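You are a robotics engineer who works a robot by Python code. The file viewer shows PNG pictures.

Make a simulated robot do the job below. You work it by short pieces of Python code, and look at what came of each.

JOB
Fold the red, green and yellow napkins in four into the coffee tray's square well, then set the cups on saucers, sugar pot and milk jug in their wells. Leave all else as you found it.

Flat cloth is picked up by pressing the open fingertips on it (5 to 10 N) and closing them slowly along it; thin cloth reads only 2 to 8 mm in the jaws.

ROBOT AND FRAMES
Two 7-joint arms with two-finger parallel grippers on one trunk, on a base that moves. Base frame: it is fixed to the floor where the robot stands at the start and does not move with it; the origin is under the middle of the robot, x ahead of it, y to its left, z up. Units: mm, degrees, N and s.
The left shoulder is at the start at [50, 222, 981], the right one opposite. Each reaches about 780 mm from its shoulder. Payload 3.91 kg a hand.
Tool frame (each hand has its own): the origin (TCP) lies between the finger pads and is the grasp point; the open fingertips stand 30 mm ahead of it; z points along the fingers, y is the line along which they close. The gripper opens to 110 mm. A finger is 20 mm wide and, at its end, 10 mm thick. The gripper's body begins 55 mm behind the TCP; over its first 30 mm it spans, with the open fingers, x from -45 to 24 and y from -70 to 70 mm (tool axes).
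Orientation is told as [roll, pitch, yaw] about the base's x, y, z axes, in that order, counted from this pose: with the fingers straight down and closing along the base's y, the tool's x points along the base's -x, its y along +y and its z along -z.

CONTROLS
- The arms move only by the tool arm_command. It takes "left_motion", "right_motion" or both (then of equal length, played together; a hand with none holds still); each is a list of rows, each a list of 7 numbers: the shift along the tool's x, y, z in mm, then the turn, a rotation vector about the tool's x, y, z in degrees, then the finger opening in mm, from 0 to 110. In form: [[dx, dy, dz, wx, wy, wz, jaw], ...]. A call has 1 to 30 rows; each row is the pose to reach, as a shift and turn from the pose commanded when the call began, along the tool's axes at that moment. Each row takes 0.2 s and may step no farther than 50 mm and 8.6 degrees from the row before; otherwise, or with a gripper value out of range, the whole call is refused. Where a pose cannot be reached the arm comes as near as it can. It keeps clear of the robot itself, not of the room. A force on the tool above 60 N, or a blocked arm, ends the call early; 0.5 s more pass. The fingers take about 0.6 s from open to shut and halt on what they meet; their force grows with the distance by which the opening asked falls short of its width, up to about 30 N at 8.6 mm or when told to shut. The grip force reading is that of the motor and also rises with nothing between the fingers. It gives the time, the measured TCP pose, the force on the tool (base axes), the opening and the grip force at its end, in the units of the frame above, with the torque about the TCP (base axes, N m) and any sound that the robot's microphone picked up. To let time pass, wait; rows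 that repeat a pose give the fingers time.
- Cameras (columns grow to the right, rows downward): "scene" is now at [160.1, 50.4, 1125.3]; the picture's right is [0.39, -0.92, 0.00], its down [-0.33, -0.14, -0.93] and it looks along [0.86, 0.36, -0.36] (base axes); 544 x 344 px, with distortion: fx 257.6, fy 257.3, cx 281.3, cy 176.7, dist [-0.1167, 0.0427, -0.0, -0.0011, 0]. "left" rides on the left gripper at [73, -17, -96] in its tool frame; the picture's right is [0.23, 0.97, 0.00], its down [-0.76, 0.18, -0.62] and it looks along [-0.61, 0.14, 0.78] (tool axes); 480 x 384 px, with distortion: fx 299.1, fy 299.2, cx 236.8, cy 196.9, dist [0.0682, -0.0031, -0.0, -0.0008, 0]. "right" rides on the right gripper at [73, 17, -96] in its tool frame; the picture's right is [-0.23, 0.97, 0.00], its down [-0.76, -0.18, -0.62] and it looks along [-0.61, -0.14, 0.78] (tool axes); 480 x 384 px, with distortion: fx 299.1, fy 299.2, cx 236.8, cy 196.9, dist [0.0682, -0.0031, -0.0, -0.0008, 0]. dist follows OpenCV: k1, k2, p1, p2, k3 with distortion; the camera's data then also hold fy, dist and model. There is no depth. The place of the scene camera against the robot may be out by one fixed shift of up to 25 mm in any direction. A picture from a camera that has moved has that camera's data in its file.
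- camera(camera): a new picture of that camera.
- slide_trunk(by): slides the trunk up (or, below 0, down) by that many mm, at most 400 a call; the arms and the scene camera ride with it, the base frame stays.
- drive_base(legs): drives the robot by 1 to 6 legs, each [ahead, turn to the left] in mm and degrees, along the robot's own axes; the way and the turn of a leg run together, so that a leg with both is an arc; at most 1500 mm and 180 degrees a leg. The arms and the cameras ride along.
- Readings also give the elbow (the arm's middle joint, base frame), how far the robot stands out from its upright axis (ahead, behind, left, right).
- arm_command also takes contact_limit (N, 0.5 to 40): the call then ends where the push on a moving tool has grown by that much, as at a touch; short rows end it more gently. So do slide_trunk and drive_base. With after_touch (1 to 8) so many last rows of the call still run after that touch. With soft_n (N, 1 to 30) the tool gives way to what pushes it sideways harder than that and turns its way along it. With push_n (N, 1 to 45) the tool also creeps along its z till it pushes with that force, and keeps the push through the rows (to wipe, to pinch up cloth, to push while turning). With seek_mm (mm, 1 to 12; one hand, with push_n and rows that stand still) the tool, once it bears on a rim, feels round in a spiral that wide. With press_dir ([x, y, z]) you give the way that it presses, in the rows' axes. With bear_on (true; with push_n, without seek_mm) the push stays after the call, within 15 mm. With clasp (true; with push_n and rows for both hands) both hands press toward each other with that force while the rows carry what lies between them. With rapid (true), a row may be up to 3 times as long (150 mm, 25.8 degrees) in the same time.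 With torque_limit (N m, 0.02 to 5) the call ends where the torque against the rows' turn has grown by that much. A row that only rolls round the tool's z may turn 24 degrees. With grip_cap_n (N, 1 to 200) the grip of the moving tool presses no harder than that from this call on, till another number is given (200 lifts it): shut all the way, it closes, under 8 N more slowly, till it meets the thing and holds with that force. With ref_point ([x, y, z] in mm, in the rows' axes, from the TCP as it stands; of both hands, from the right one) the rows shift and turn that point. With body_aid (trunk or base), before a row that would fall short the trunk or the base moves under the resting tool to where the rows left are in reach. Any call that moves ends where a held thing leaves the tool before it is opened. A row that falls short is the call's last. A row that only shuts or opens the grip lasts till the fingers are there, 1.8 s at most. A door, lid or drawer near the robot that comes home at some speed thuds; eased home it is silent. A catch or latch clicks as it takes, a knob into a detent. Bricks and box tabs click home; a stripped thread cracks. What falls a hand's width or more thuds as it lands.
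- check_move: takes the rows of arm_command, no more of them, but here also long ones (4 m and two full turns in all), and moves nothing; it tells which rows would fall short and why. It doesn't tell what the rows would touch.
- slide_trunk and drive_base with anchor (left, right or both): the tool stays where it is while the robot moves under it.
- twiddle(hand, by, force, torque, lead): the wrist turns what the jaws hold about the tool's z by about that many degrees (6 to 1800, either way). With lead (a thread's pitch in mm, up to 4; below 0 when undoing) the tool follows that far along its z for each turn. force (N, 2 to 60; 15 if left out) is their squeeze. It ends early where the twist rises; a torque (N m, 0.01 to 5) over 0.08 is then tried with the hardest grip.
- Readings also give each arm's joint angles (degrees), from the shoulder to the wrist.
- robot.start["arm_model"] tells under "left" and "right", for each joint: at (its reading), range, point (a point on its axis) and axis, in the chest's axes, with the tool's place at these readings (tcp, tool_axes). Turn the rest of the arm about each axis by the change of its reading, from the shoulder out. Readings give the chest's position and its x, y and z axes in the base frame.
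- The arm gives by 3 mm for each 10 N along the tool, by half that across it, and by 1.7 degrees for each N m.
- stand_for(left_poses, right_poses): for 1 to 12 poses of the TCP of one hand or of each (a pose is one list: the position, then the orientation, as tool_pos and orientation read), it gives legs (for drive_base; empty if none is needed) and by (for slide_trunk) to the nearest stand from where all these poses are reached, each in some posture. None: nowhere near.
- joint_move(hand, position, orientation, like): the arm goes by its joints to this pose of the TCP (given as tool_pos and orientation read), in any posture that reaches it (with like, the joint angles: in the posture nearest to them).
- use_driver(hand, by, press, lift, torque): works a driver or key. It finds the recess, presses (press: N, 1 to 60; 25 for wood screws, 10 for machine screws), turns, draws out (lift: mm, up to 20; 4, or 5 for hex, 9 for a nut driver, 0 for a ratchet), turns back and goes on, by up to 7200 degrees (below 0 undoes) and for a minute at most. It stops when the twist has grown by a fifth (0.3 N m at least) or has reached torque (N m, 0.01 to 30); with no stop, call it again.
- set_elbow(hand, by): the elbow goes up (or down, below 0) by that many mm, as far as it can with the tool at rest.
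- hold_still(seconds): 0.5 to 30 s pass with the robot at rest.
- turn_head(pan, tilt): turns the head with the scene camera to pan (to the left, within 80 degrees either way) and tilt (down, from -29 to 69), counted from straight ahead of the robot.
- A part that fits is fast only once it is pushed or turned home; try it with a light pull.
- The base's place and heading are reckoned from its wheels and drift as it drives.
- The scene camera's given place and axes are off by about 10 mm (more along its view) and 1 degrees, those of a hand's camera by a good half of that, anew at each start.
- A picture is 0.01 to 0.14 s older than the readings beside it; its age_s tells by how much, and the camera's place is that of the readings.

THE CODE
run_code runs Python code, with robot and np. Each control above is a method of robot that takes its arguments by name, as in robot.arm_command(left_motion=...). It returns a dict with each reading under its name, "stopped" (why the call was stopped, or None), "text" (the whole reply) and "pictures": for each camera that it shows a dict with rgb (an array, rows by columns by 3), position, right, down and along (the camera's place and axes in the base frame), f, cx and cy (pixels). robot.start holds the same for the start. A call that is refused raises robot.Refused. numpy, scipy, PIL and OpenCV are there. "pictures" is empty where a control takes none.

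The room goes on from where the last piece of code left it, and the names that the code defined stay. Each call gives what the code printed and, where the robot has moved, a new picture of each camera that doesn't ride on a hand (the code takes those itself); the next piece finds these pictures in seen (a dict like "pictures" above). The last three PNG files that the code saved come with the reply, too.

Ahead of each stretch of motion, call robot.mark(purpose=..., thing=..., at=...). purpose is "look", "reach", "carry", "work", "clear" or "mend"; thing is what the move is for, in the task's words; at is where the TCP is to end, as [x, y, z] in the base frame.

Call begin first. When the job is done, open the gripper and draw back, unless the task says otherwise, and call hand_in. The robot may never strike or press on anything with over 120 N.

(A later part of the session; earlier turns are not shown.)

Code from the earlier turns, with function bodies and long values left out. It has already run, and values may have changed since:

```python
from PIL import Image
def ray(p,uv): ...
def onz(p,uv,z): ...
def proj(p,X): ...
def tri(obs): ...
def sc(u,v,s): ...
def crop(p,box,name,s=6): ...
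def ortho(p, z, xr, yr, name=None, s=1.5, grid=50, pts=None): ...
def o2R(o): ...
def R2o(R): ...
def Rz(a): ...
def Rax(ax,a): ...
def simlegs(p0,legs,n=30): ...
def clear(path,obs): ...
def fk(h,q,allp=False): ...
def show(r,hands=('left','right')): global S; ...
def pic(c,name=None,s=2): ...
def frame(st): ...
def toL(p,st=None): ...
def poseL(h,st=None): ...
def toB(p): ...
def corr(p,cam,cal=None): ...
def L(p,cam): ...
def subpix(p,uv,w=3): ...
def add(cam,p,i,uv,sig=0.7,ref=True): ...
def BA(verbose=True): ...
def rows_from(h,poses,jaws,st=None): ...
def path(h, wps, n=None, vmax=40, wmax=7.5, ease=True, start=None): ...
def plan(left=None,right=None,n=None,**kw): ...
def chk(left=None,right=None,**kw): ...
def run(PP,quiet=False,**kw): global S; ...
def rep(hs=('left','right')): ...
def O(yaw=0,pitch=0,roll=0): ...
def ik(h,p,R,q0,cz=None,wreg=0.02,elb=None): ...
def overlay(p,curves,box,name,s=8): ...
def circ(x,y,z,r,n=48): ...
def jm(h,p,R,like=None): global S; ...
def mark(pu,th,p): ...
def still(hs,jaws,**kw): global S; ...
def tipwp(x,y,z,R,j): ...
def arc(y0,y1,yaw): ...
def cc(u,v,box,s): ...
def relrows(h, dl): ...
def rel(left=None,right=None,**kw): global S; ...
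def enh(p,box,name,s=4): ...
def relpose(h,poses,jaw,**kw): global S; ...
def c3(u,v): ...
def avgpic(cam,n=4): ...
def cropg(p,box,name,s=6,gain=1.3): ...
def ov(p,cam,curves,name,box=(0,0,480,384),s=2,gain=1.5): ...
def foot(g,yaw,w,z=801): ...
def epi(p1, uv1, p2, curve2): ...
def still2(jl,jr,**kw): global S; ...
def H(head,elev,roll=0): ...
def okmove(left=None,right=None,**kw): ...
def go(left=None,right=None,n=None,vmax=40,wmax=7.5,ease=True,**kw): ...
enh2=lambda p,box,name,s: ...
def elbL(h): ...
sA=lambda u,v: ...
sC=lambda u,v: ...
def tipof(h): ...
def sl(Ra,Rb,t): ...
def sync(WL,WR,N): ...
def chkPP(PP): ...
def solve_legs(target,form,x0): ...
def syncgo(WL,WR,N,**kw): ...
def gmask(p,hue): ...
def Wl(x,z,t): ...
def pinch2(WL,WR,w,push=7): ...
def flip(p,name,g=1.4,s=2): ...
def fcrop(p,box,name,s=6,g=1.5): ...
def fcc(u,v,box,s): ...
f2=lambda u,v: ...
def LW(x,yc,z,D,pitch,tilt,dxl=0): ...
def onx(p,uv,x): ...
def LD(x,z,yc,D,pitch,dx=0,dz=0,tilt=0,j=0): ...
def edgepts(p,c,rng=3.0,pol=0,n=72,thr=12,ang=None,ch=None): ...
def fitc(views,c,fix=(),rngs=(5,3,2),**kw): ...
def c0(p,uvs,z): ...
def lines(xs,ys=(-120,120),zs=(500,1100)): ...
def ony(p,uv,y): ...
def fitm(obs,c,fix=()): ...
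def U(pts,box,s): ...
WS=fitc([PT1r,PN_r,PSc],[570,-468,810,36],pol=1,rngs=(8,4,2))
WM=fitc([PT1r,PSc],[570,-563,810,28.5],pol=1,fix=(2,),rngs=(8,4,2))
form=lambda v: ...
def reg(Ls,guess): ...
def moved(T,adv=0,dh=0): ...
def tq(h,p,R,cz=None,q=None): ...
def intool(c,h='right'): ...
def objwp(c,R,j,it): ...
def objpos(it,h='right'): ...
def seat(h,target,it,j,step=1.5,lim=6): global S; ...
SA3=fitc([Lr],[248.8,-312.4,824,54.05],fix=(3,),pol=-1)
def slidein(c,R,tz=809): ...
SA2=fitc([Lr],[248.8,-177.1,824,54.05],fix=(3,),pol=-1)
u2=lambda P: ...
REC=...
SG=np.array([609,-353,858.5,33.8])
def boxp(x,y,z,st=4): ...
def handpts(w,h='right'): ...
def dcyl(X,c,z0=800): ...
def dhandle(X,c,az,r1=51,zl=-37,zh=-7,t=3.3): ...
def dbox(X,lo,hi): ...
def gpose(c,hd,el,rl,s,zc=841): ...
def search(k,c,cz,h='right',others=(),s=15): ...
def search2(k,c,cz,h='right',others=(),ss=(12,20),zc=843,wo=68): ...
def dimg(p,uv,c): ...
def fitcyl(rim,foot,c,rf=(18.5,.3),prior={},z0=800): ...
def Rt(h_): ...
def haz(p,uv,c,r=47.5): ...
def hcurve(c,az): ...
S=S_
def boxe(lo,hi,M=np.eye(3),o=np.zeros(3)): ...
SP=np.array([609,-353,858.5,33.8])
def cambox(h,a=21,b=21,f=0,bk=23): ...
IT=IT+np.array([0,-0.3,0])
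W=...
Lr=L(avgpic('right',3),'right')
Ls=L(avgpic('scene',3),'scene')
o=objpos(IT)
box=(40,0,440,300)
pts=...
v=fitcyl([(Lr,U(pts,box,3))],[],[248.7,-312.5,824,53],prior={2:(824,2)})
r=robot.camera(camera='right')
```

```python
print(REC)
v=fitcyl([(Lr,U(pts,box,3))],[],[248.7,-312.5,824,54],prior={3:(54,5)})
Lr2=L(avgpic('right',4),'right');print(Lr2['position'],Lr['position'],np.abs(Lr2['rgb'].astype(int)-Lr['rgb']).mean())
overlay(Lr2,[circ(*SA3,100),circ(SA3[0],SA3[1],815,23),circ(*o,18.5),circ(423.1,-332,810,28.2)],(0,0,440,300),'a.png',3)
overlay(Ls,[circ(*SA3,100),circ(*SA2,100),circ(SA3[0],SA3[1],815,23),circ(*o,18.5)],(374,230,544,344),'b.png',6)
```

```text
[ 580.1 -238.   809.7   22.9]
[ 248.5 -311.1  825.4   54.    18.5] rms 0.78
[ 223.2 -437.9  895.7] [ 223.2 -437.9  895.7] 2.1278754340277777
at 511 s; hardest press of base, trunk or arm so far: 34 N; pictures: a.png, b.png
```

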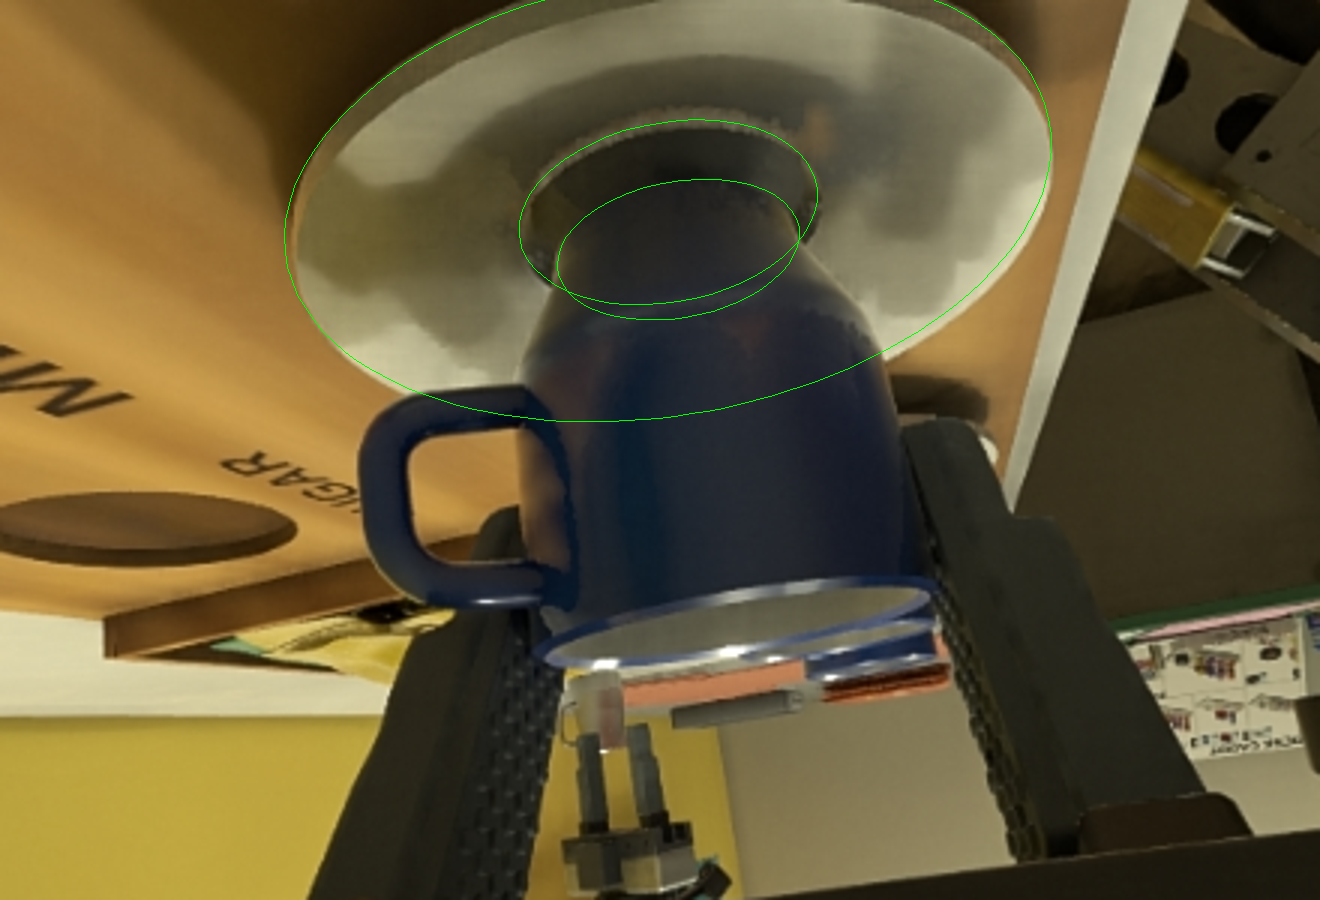

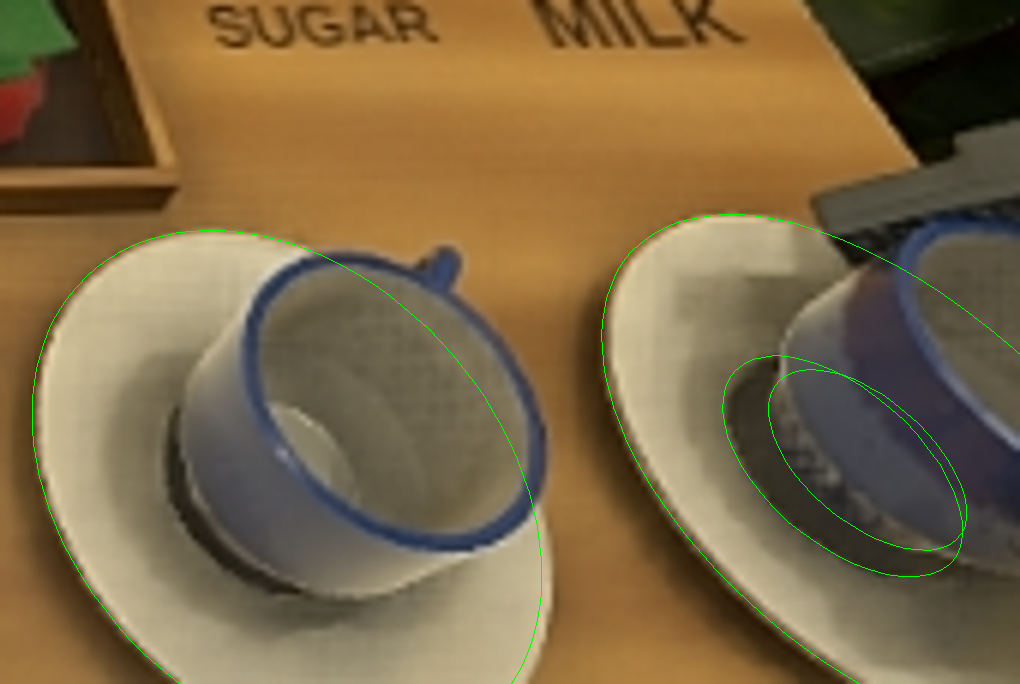

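```python
seat('right',[248.5,-311.7,809.5],IT,44,step=1.8,lim=7)
Lr=L(avgpic('right',2),'right');o=objpos(IT)
overlay(Lr,[circ(o[0],o[1],o[2]+57.6,28.5),circ(*o,18.5),circ(*SA3,100)],(40,0,440,300),'a.png',3)
```

```text
t 512.9 stopped: stopped in row 7 (right hand): the force on the tool changed by as much as was asked; the commanded pose now lies on the row's line, as far along as the tool got chestz 1065.8 ["right joints allow a turn about the tool's z of: [280.0, -80.0]", 'hardest press of base, trunk or arm so far: 34 N', 'stops so far: 1', "stopped in row 7 (right hand): the force on the tool changed by as much as was asked; the commanded pose now lies on the row's line, as far along as the tool got"]
  right [ 248.6 -318.9  871.8] [  0.1 -41.8  84.9] F [-0.3  1.  -0.1] w 56.3 g 30.2 q [ 36 115 -62 127 143 -53 -97]
obj [ 249.1 -312.3  812. ]
at 513 s; hardest press of base, trunk or arm so far: 34 N; pictures: scene, a.png
```

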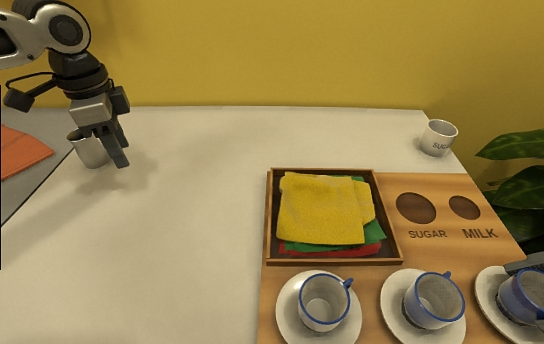

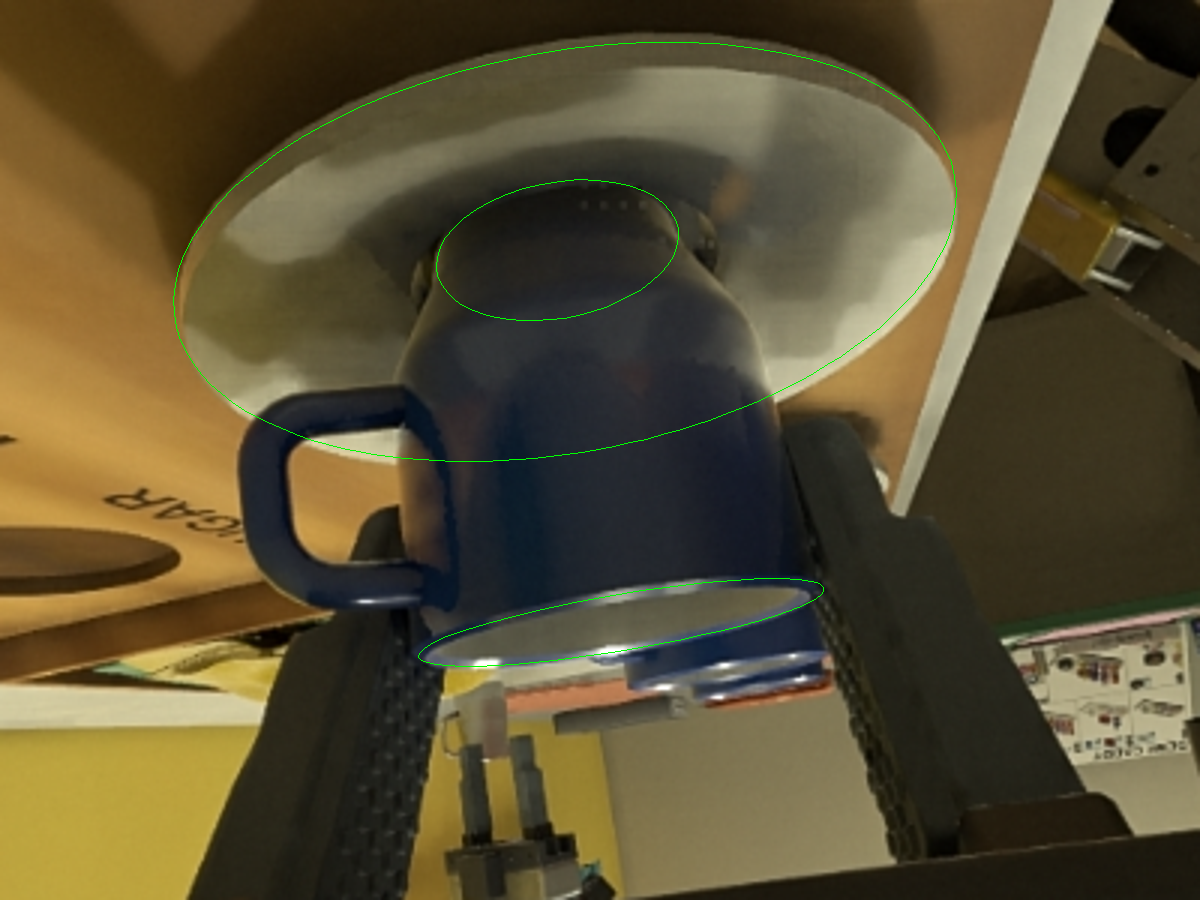

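```python
Ls=L(avgpic('scene',6),'scene')
print(SG,WS,WM)
cropg(Ls,(405,105,475,170),'a.png',14,1.2)
overlay(Ls,[circ(*SP),circ(SP[0],SP[1],800,33.8)],(405,105,475,170),'b.png',14)
p,R=poseL('right')
q=np.array(S['right_joint angles'])
for hd,el in((15,25),(25,25),(35,25),(25,18),(25,32)):
    pg,Rg=gpose(SP,hd,el,0,8,846);pw,Rw=gpose([423.2,-237],hd,el,0,8,851)
    print(hd,el,tq('right',pg,Rg,1066,q),tq('right',pw,Rw,1066,q))
```

```text
[ 609.  -353.   858.5   33.8] [ 580.3 -468.5  808.5   36.2] [ 580.7 -562.   810.    28.1]
15 25 [76, 51, -75, 70, 79, -66, 3] e=0.0 elb=[247, -442, -43] [54, 65, -56, 127, 62, -80, 42] e=0.0 elb=[168, -486, -74]
25 25 [78, 51, -77, 66, 87, -66, -12] e=0.0 elb=[249, -441, -38] [54, 68, -57, 126, 67, -75, 29] e=0.0 elb=[161, -491, -67]
35 25 [79, 50, -79, 62, 93, -67, -26] e=0.0 elb=[254, -437, -34] [56, 69, -59, 123, 73, -72, 16] e=0.0 elb=[157, -494, -60]
25 18 [82, 46, -82, 60, 88, -72, -13] e=0.0 elb=[268, -424, -27] [62, 64, -63, 121, 72, -82, 29] e=0.0 elb=[183, -482, -60]
25 32 [73, 55, -73, 72, 86, -58, -11] e=0.0 elb=[231, -454, -48] [46, 71, -51, 129, 62, -67, 30] e=0.0 elb=[139, -498, -69]
at 513 s; hardest press of base, trunk or arm so far: 34 N; pictures: a.png, b.png
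```

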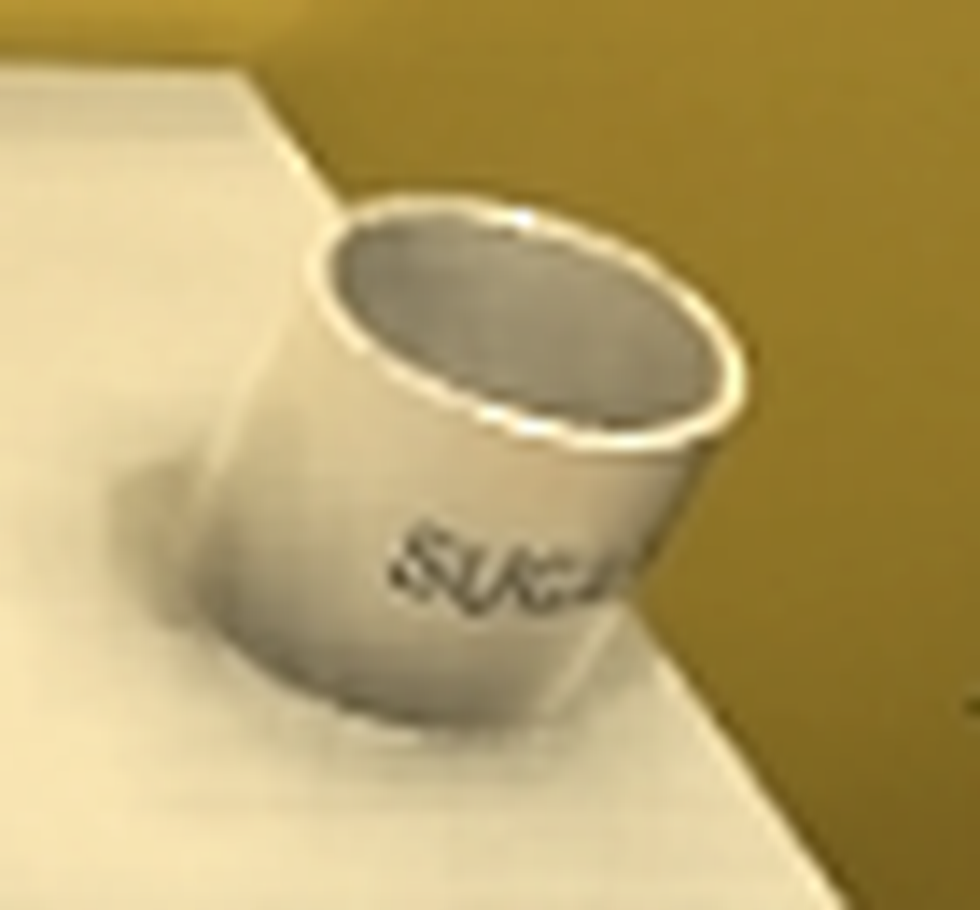

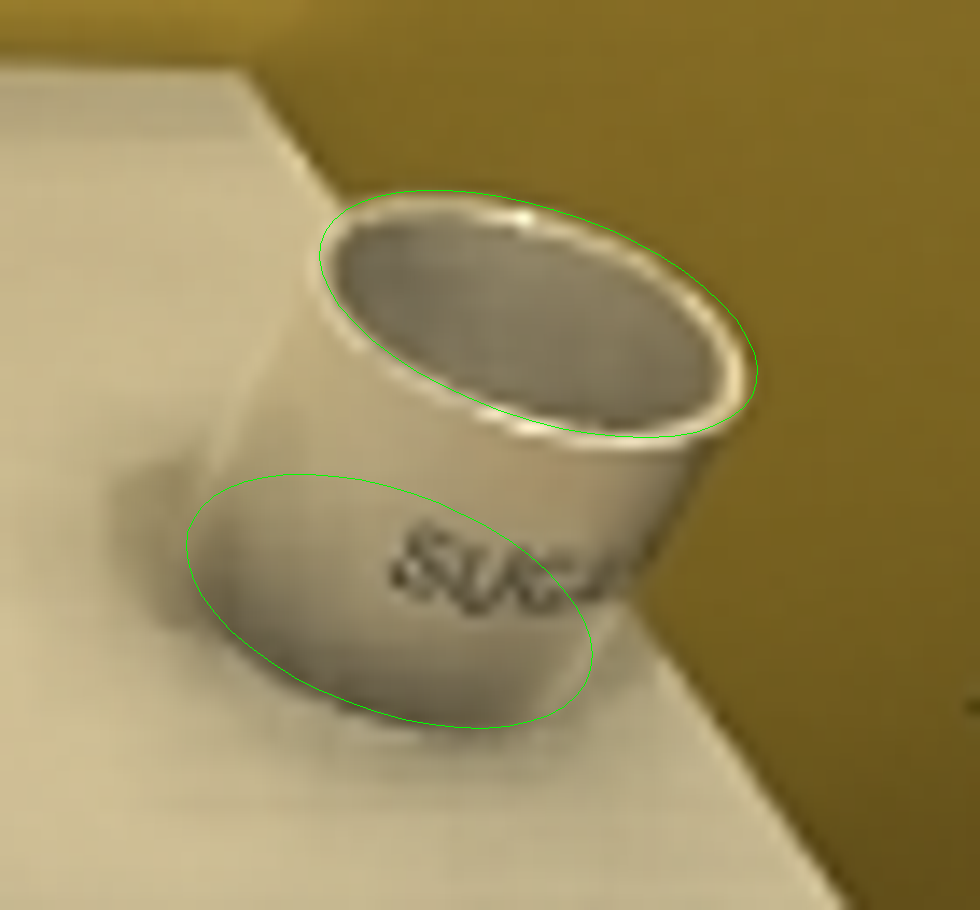

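```python
p,R=poseL('right')
mark('clear','third cup',p-52*R[:,2]+[0,0,6])
still(['right'],[64,72,72])
hd0=35
pg,Rg=gpose(SP,hd0,28,0,8,846);pp=pg-62*Rg[:,2]
go(right=[(p-30*R[:,2],R,72),(p-52*R[:,2]+[0,0,6],R,72)],vmax=25)
mark('reach','sugar pot',pg)
W=[(np.array([330,-368,930.]),H(72,38),78),(np.array([500,-372,925.]),H(45,30),84),(pp,Rg,84)]
go(right=W,vmax=35)
Lr=L(avgpic('right',4),'right');Ls=L(avgpic('scene',3),'scene')
overlay(Lr,[circ(*SP),circ(SP[0],SP[1],800,33.8)],(100,0,380,260),'a.png',4)
cropg(Lr,(100,0,380,260),'b.png',4,1.2)
```

```text
t 513.9 stopped: None chestz 1065.9 ["right joints allow a turn about the tool's z of: [280.0, -80.0]", 'hardest press of base, trunk or arm so far: 34 N', 'stops so far: 1']
  right [ 248.5 -318.9  871.8] [  0.1 -41.8  84.9] F [-0.4  1.  -0.8] w 72.2 g 0.0 q [ 36 115 -62 127 143 -53 -97]
t 515.0 stopped: None chestz 1065.8 ["right joints allow a turn about the tool's z of: [280.0, -80.0]", 'hardest press of base, trunk or arm so far: 34 N', 'stops so far: 1']
  right [ 244.7 -353.4  916.7] [  0.1 -41.8  84.9] F [-0.3  0.2 -0.2] w 72.2 g 0.0 q [  40  120  -60  123  148  -65 -100]
t 517.8 stopped: None chestz 1066.9 ["right joints allow a turn about the tool's z of: [260.0, -140.0]", 'hardest press of base, trunk or arm so far: 34 N', 'stops so far: 1']
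  right [ 583.  -370.9  907.8] [  0.1 -27.8  35. ] F [-0.3  0.9  0.3] w 84.3 g 0.1 q [ 60  48 -34  70  71 -87 -26]
at 518 s; hardest press of base, trunk or arm so far: 34 N; pictures: scene, a.png, b.png
```

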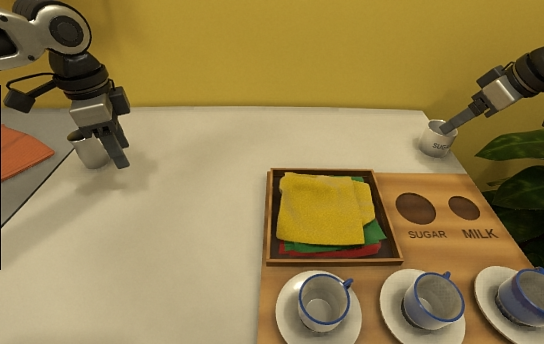

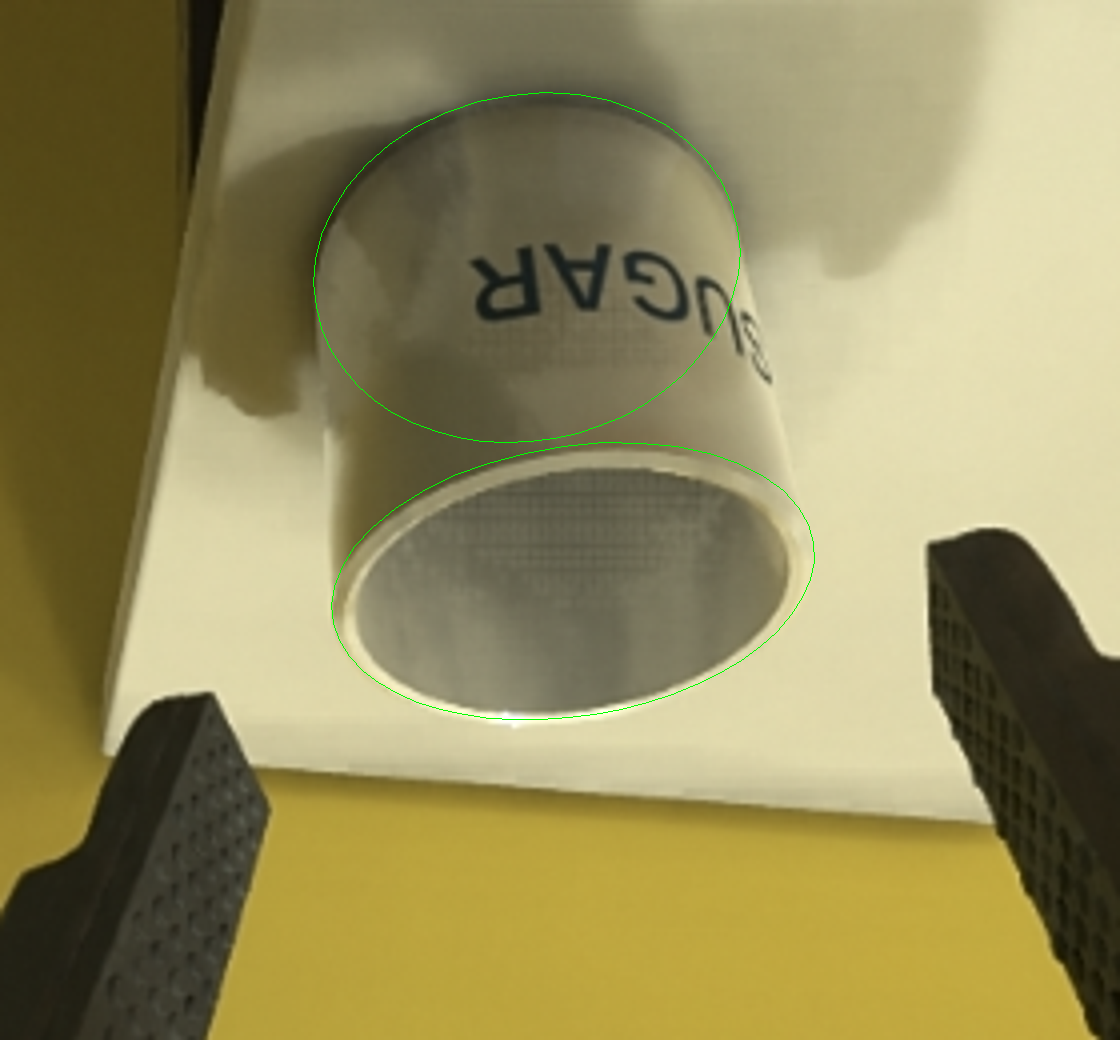

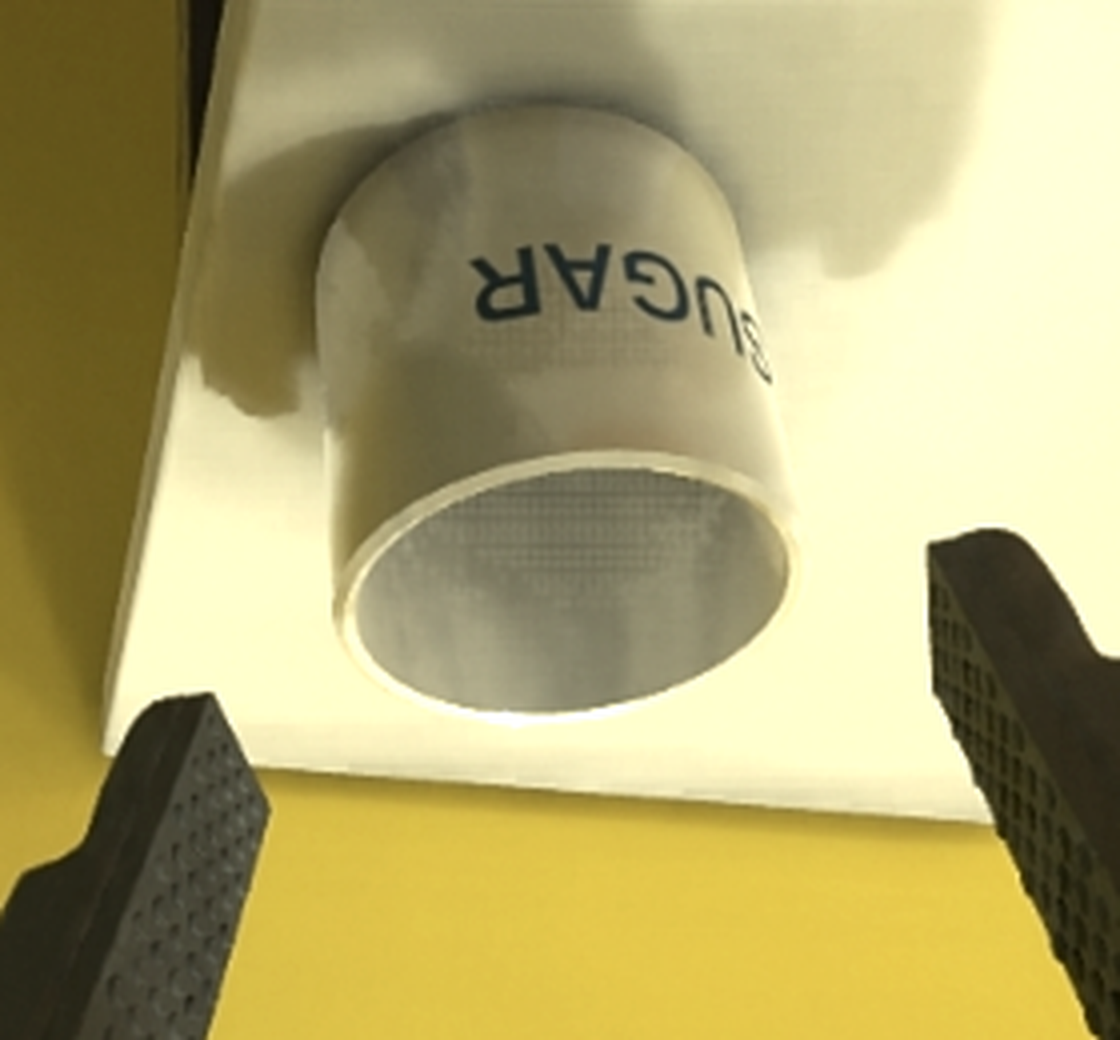

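```python
box=(100,0,380,260)
rim=[(334,612),(355,560),(420,497),(520,459),(610,449),(700,461),(770,497),(805,555),(790,610),(740,665),(640,711),(520,725),(420,707),(360,668)]
foot=[(317,280),(330,222),(385,155),(460,114),(545,102),(620,113),(690,152),(730,205)]
v=fitcyl([(Lr,U(rim,box,4))],[(Lr,U(foot,box,4))],SP,rf=(33.3,.3))
SP=v[:4].copy()
overlay(Lr,[circ(*SP),circ(SP[0],SP[1],800,v[4])],box,'a.png',4)
```

```text
[ 610.2 -352.7  858.5   33.5   33.8] rms 0.59
at 518 s; hardest press of base, trunk or arm so far: 34 N; pictures: a.png
```

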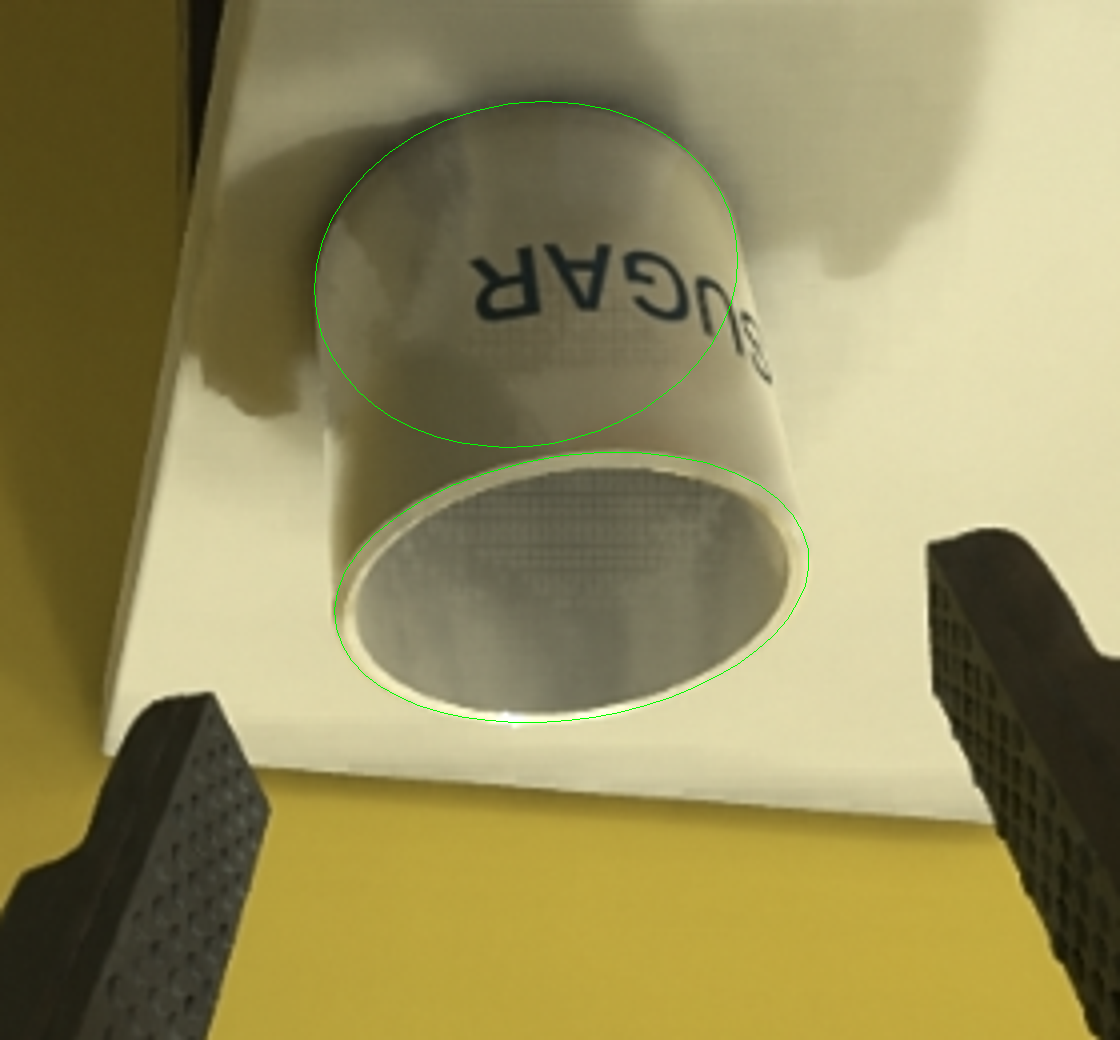

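```python
pg,Rg=gpose(SP,hd0,28,0,8,845)
mark('reach','sugar pot',pg)
go(right=[(pg,Rg,82)],vmax=22)
still(['right'],[69,54,54])
IT=intool([*SP[:2],800]);_,Rh=poseL('right');print(IT)
TS=np.array([423.2,-237])
mark('carry','sugar pot',objwp([*TS,805],Rt(30),54,IT)[0])
go(right=[objwp([SP[0]-3,SP[1]+2,813],Rh,54,IT)],vmax=15)
Lr=L(avgpic('right',2),'right');o=objpos(IT);print(o)
overlay(Lr,[circ(o[0],o[1],o[2]+58.5,33.6),circ(*o,33.6)],(80,0,420,320),'a.png',3)
```

```text
t 519.2 stopped: None chestz 1066.9 ["right joints allow a turn about the tool's z of: [260.0, -140.0]", 'hardest press of base, trunk or arm so far: 34 N', 'stops so far: 1']
  right [ 606.8 -355.7  852.4] [ -0.3 -28.2  35.3] F [-0.5  0.2  0.4] w 81.2 g 0.0 q [ 58  42 -36  64  68 -80 -30]
t 520.4 stopped: None chestz 1066.9 ["right joints allow a turn about the tool's z of: [260.0, -140.0]", 'hardest press of base, trunk or arm so far: 34 N', 'stops so far: 1']
  right [ 606.8 -355.9  852.7] [ -0.4 -28.3  35.3] F [-0.2  0.   0.4] w 66.9 g 30.3 q [ 58  42 -36  64  68 -80 -30]
[20.9  1.  48.6]
t 521.9 stopped: None chestz 1066.9 ["right joints allow a turn about the tool's z of: [260.0, -140.0]", 'hardest press of base, trunk or arm so far: 34 N', 'stops so far: 1']
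  right [ 603.9 -352.9  866.9] [ -0.4 -28.2  35.3] F [-0.5  0.7 -0.8] w 66.9 g 30.2 q [ 58  43 -35  66  68 -82 -28]
[ 607.3 -349.7  814.2]
at 522 s; hardest press of base, trunk or arm so far: 34 N; pictures: scene, a.png
```

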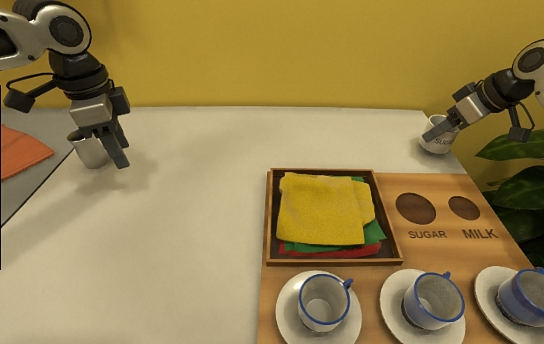

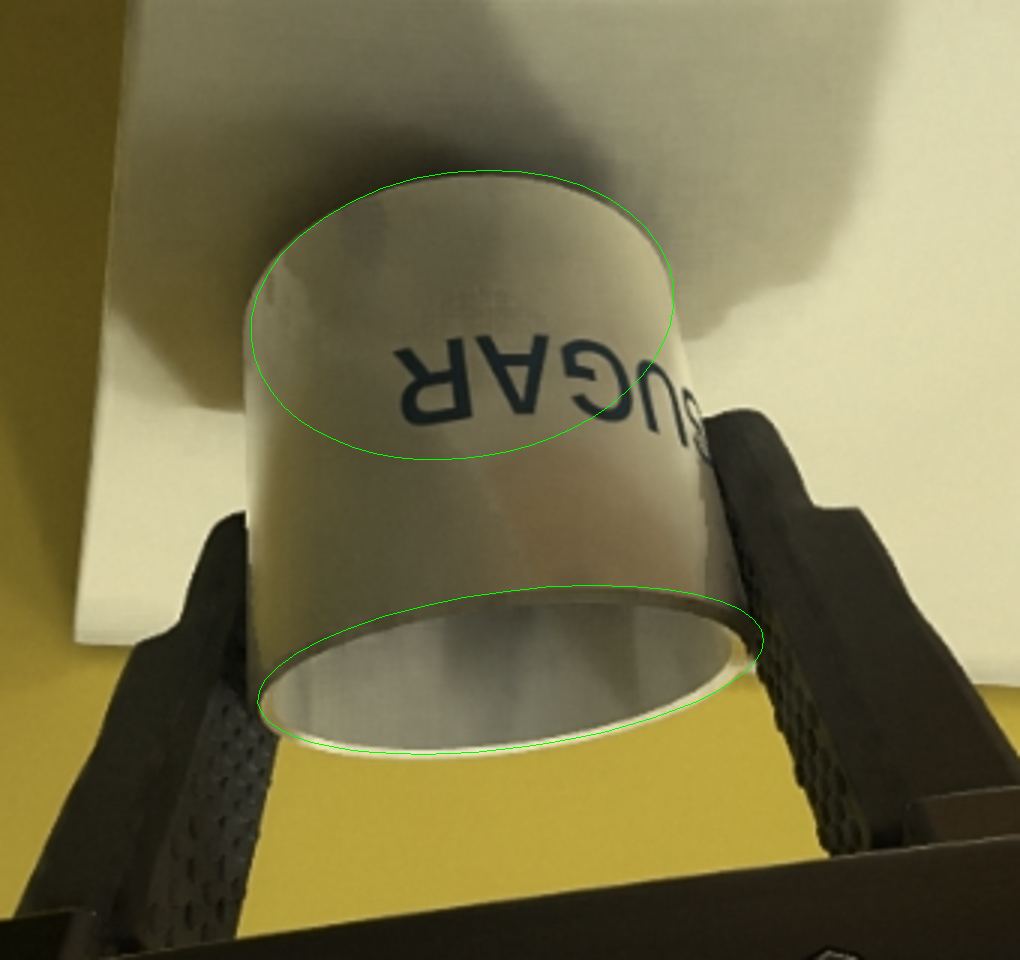

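```python
IT=np.array([20.5,0,49.])
W=[objwp([575,-330,836],Rt(34),54,IT),objwp([450,-253,836],Rt(31),54,IT),objwp([*TS,827],Rt(30),54,IT),objwp([*TS,821],Rt(30),54,IT)]
go(right=W,vmax=28)
Lr=L(avgpic('right',4),'right');Ls=L(avgpic('scene',4),'scene');o=objpos(IT);print(o)
overlay(Lr,[circ(o[0],o[1],o[2]+58.5,33.6),circ(*o,33.6),circ(*TS,810,36.1)],(80,0,420,320),'a.png',3)
overlay(Ls,[circ(o[0],o[1],o[2]+58.5,33.6),circ(*o,33.6),circ(*TS,810,36.1)],(380,150,490,240),'b.png',9)
cropg(Lr,(130,10,340,170),'c.png',6,1.6)
```

```text
t 524.3 stopped: None chestz 1066.9 ["right joints allow a turn about the tool's z of: [170.0, -190.0]", 'hardest press of base, trunk or arm so far: 34 N', 'stops so far: 1']
  right [ 419.  -239.3  873.7] [ -0.  -28.3  30.2] F [-0.2 -0.1 -1.2] w 66.9 g 30.3 q [ 34  62 -31 127  66 -82  18]
[ 423.5 -236.7  820.8]
at 524 s; hardest press of base, trunk or arm so far: 34 N; pictures: scene, a.png, b.png, c.png
```

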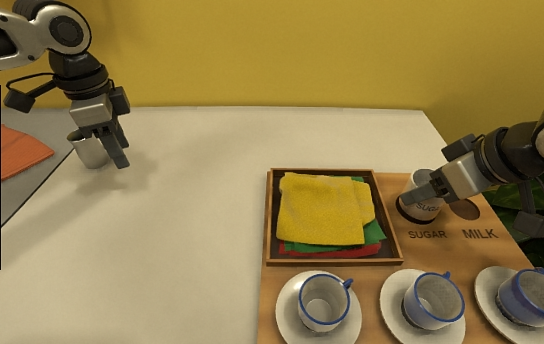

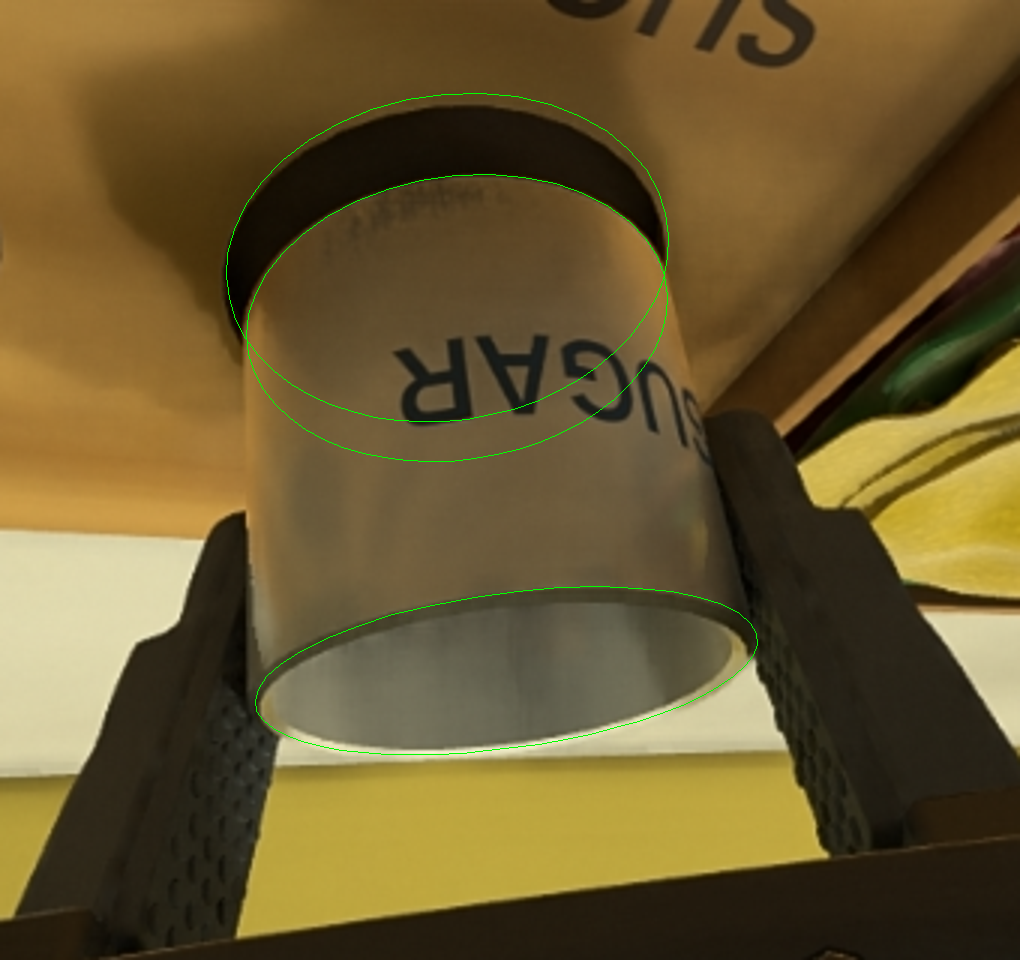

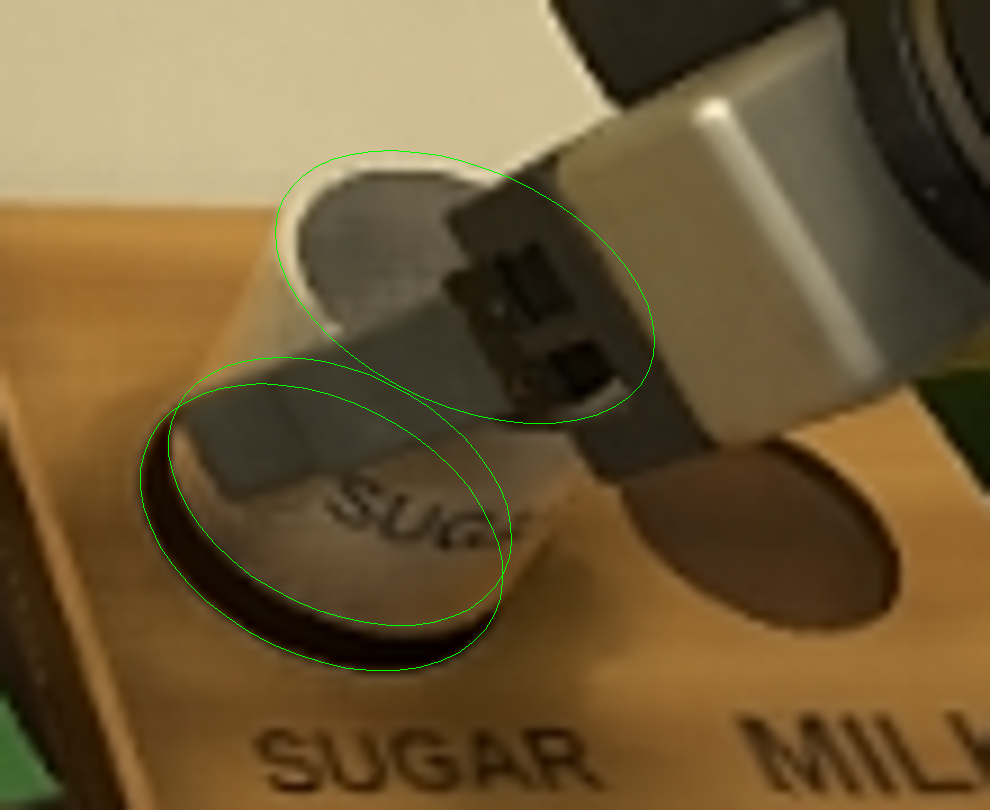

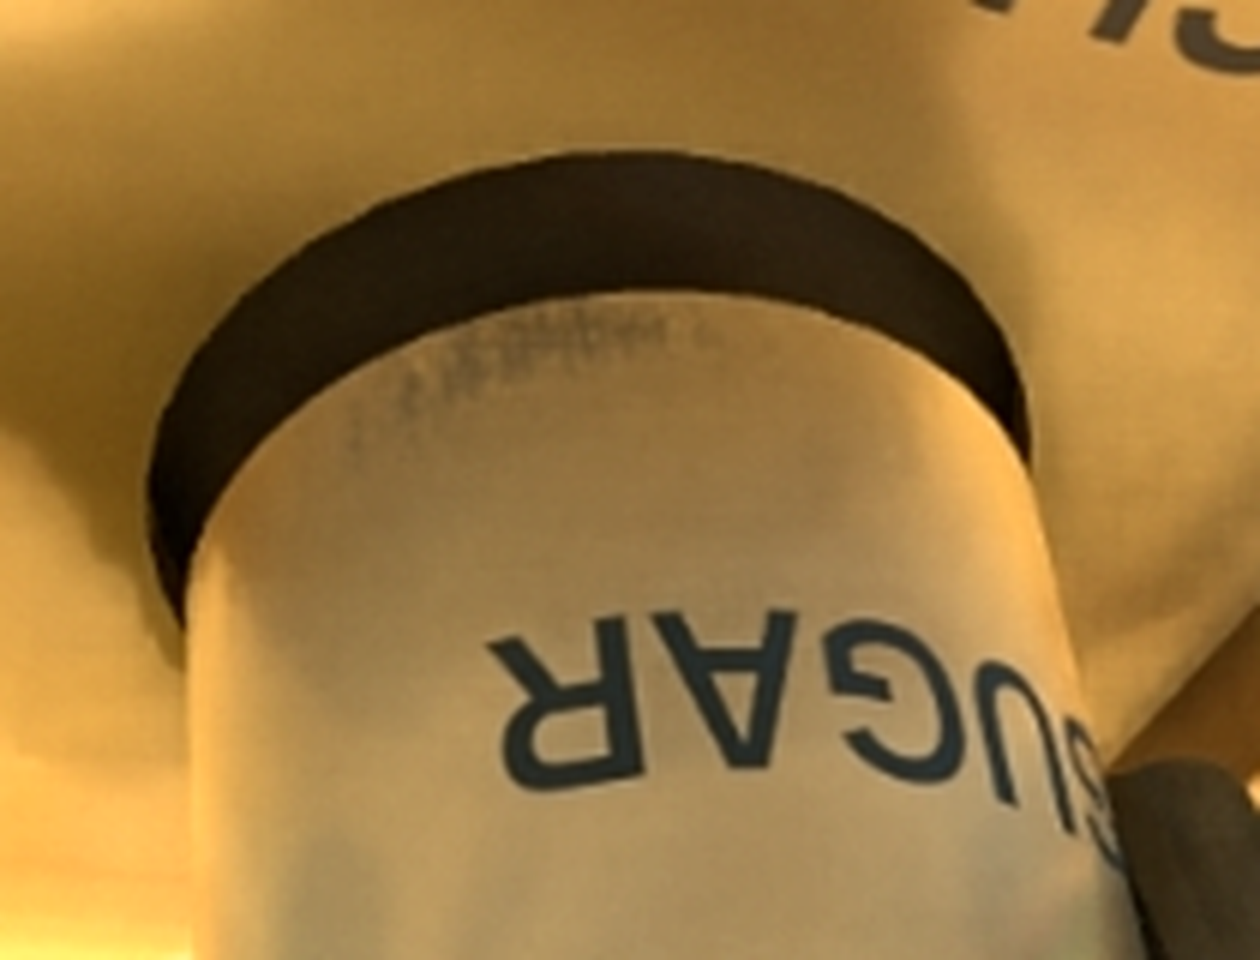

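```python
box=(130,10,340,170)
well=[(178,625),(152,560),(147,495),(165,420),(215,335),(300,255),(400,196),(510,161),(630,149),(750,163),(860,203),(950,273),(1010,355),(1030,430)]
foot=[(190,560),(230,478),(310,395),(420,332),(540,297),(660,287),(780,302),(900,345),(985,405),(1030,480)]
for pr in ({2:(810,5)},{3:(36.1,5)}):
    w=fitcyl([(Lr,U(well,box,6))],[],[*TS,810,36.1],prior=pr)
for pr in ({2:(o[2],5)},{3:(33.6,5)}):
    f_=fitcyl([(Lr,U(foot,box,6))],[],[*o,33.6],prior=pr)
c=fitc([Ls],[*TS,810,36.1],fix=(2,3),pol=1,ch=(1,0,0),rngs=(2,1.5))
```

```text
[ 425.4 -236.9  810.    36.4   18.5] rms 0.4
[ 424.5 -237.3  810.8   36.1   18.5] rms 0.4
[ 424.1 -236.7  820.8   34.3   18.5] rms 0.31
[ 421.9 -237.7  822.8   33.6   18.5] rms 0.31
[ 423.2 -237.1  810.    36.1] [49] med 0.08
at 524 s; hardest press of base, trunk or arm so far: 34 N; pictures: none, as the robot has not moved
```

```python
seat('right',[424.8,-236.9,802.5],IT,54,step=1.8,lim=7)
Lr=L(avgpic('right',2),'right');o=objpos(IT)
overlay(Lr,[circ(o[0],o[1],o[2]+58.5,33.6)],(80,0,420,320),'a.png',3)
```

```text
t 527.3 stopped: stopped in row 11 (right hand): the force on the tool changed by as much as was asked; the commanded pose now lies on the row's line, as far along as the tool got chestz 1066.8 ["right joints allow a turn about the tool's z of: [180.0, -190.0]", 'hardest press of base, trunk or arm so far: 34 N', 'stops so far: 1', "stopped in row 11 (right hand): the force on the tool changed by as much as was asked; the commanded pose now lies on the row's line, as far along as the tool got"]
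  right [ 420.6 -239.8  858.7] [ -0.3 -28.3  30.4] F [ 0.6 -0.7  0.7] w 66.9 g 30.3 q [ 32  62 -32 126  64 -80  18]
obj [ 425.2 -237.4  805.8]
at 527 s; hardest press of base, trunk or arm so far: 34 N; pictures: scene, a.png
```

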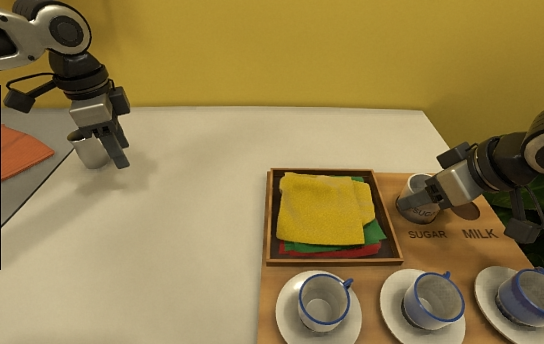

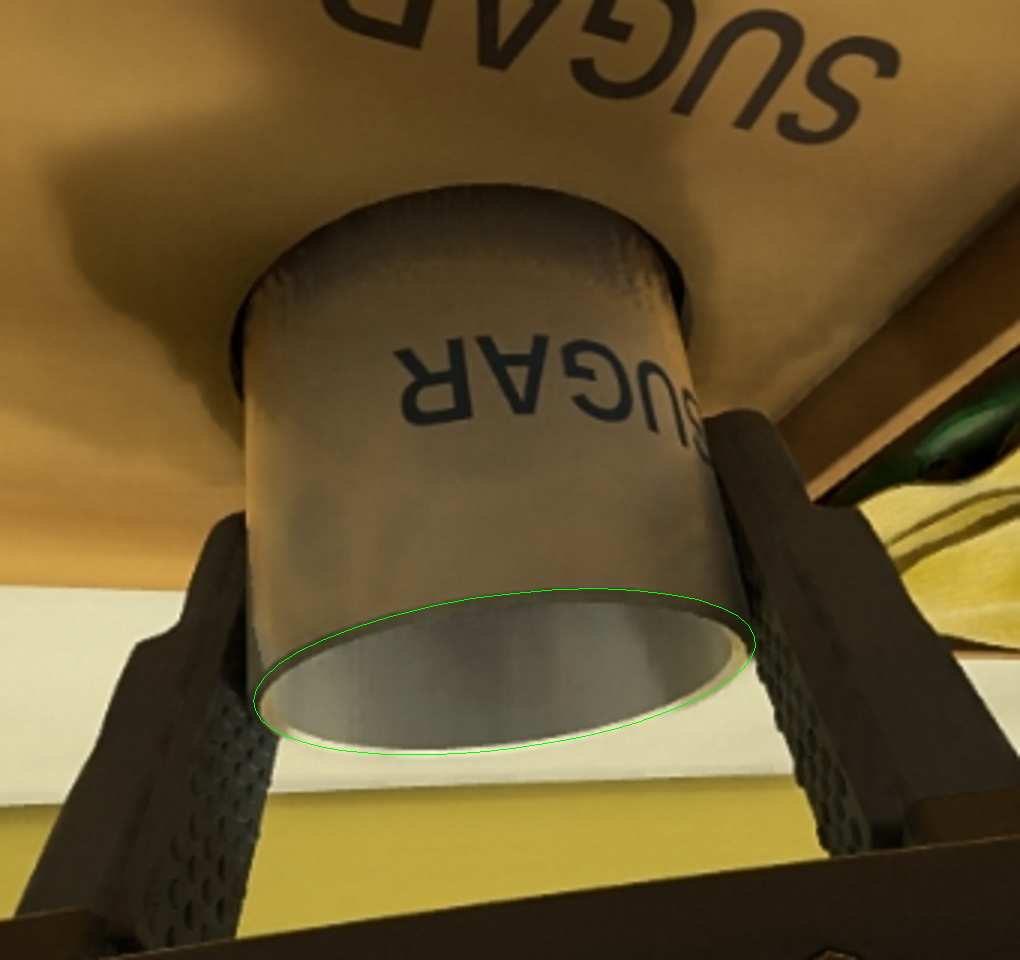

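```python
p,R=poseL('right')
PK=np.array([310,-410,960.])
mark('clear','sugar pot',PK)
still(['right'],[74,82,82])
W=[(p-32*R[:,2],R,82),(p-66*R[:,2],R,82),(np.array([365,-320,945.]),H(38,32),82),(PK,H(48,35),82)]
chk(right=W,vmax=28)
go(right=W,vmax=28)
Lr=L(avgpic('right',4),'right');Ls=L(avgpic('scene',6),'scene');Ll=L(avgpic('left',4),'left')
Image.fromarray(Lr['rgb']).resize((960,768),Image.LANCZOS).save('a.png')
Image.fromarray(Ll['rgb']).resize((960,768),Image.LANCZOS).save('b.png')
cropg(Ls,(55,110,135,180),'c.png',12,1.2)
```

```text
t 528.2 stopped: None chestz 1066.9 ["right joints allow a turn about the tool's z of: [180.0, -190.0]", 'hardest press of base, trunk or arm so far: 34 N', 'stops so far: 1']
  right [ 420.4 -239.9  858.6] [ -0.3 -28.3  30.4] F [ 0.5 -0.9  0.6] w 81.8 g 0.0 q [ 32  62 -32 126  64 -80  18]
11 every row is in reach
t 531.7 stopped: None chestz 1066.1 ["right joints allow a turn about the tool's z of: [250.0, -130.0]", 'hardest press of base, trunk or arm so far: 34 N', 'stops so far: 1']
  right [ 309.6 -409.1  958.9] [ -0.2 -35.1  47.7] F [1.  0.1 0.7] w 81.8 g 0.1 q [ 51 120 -57 120 134 -56 -55]
at 532 s; hardest press of base, trunk or arm so far: 34 N; pictures: scene, a.png, b.png, c.png
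```

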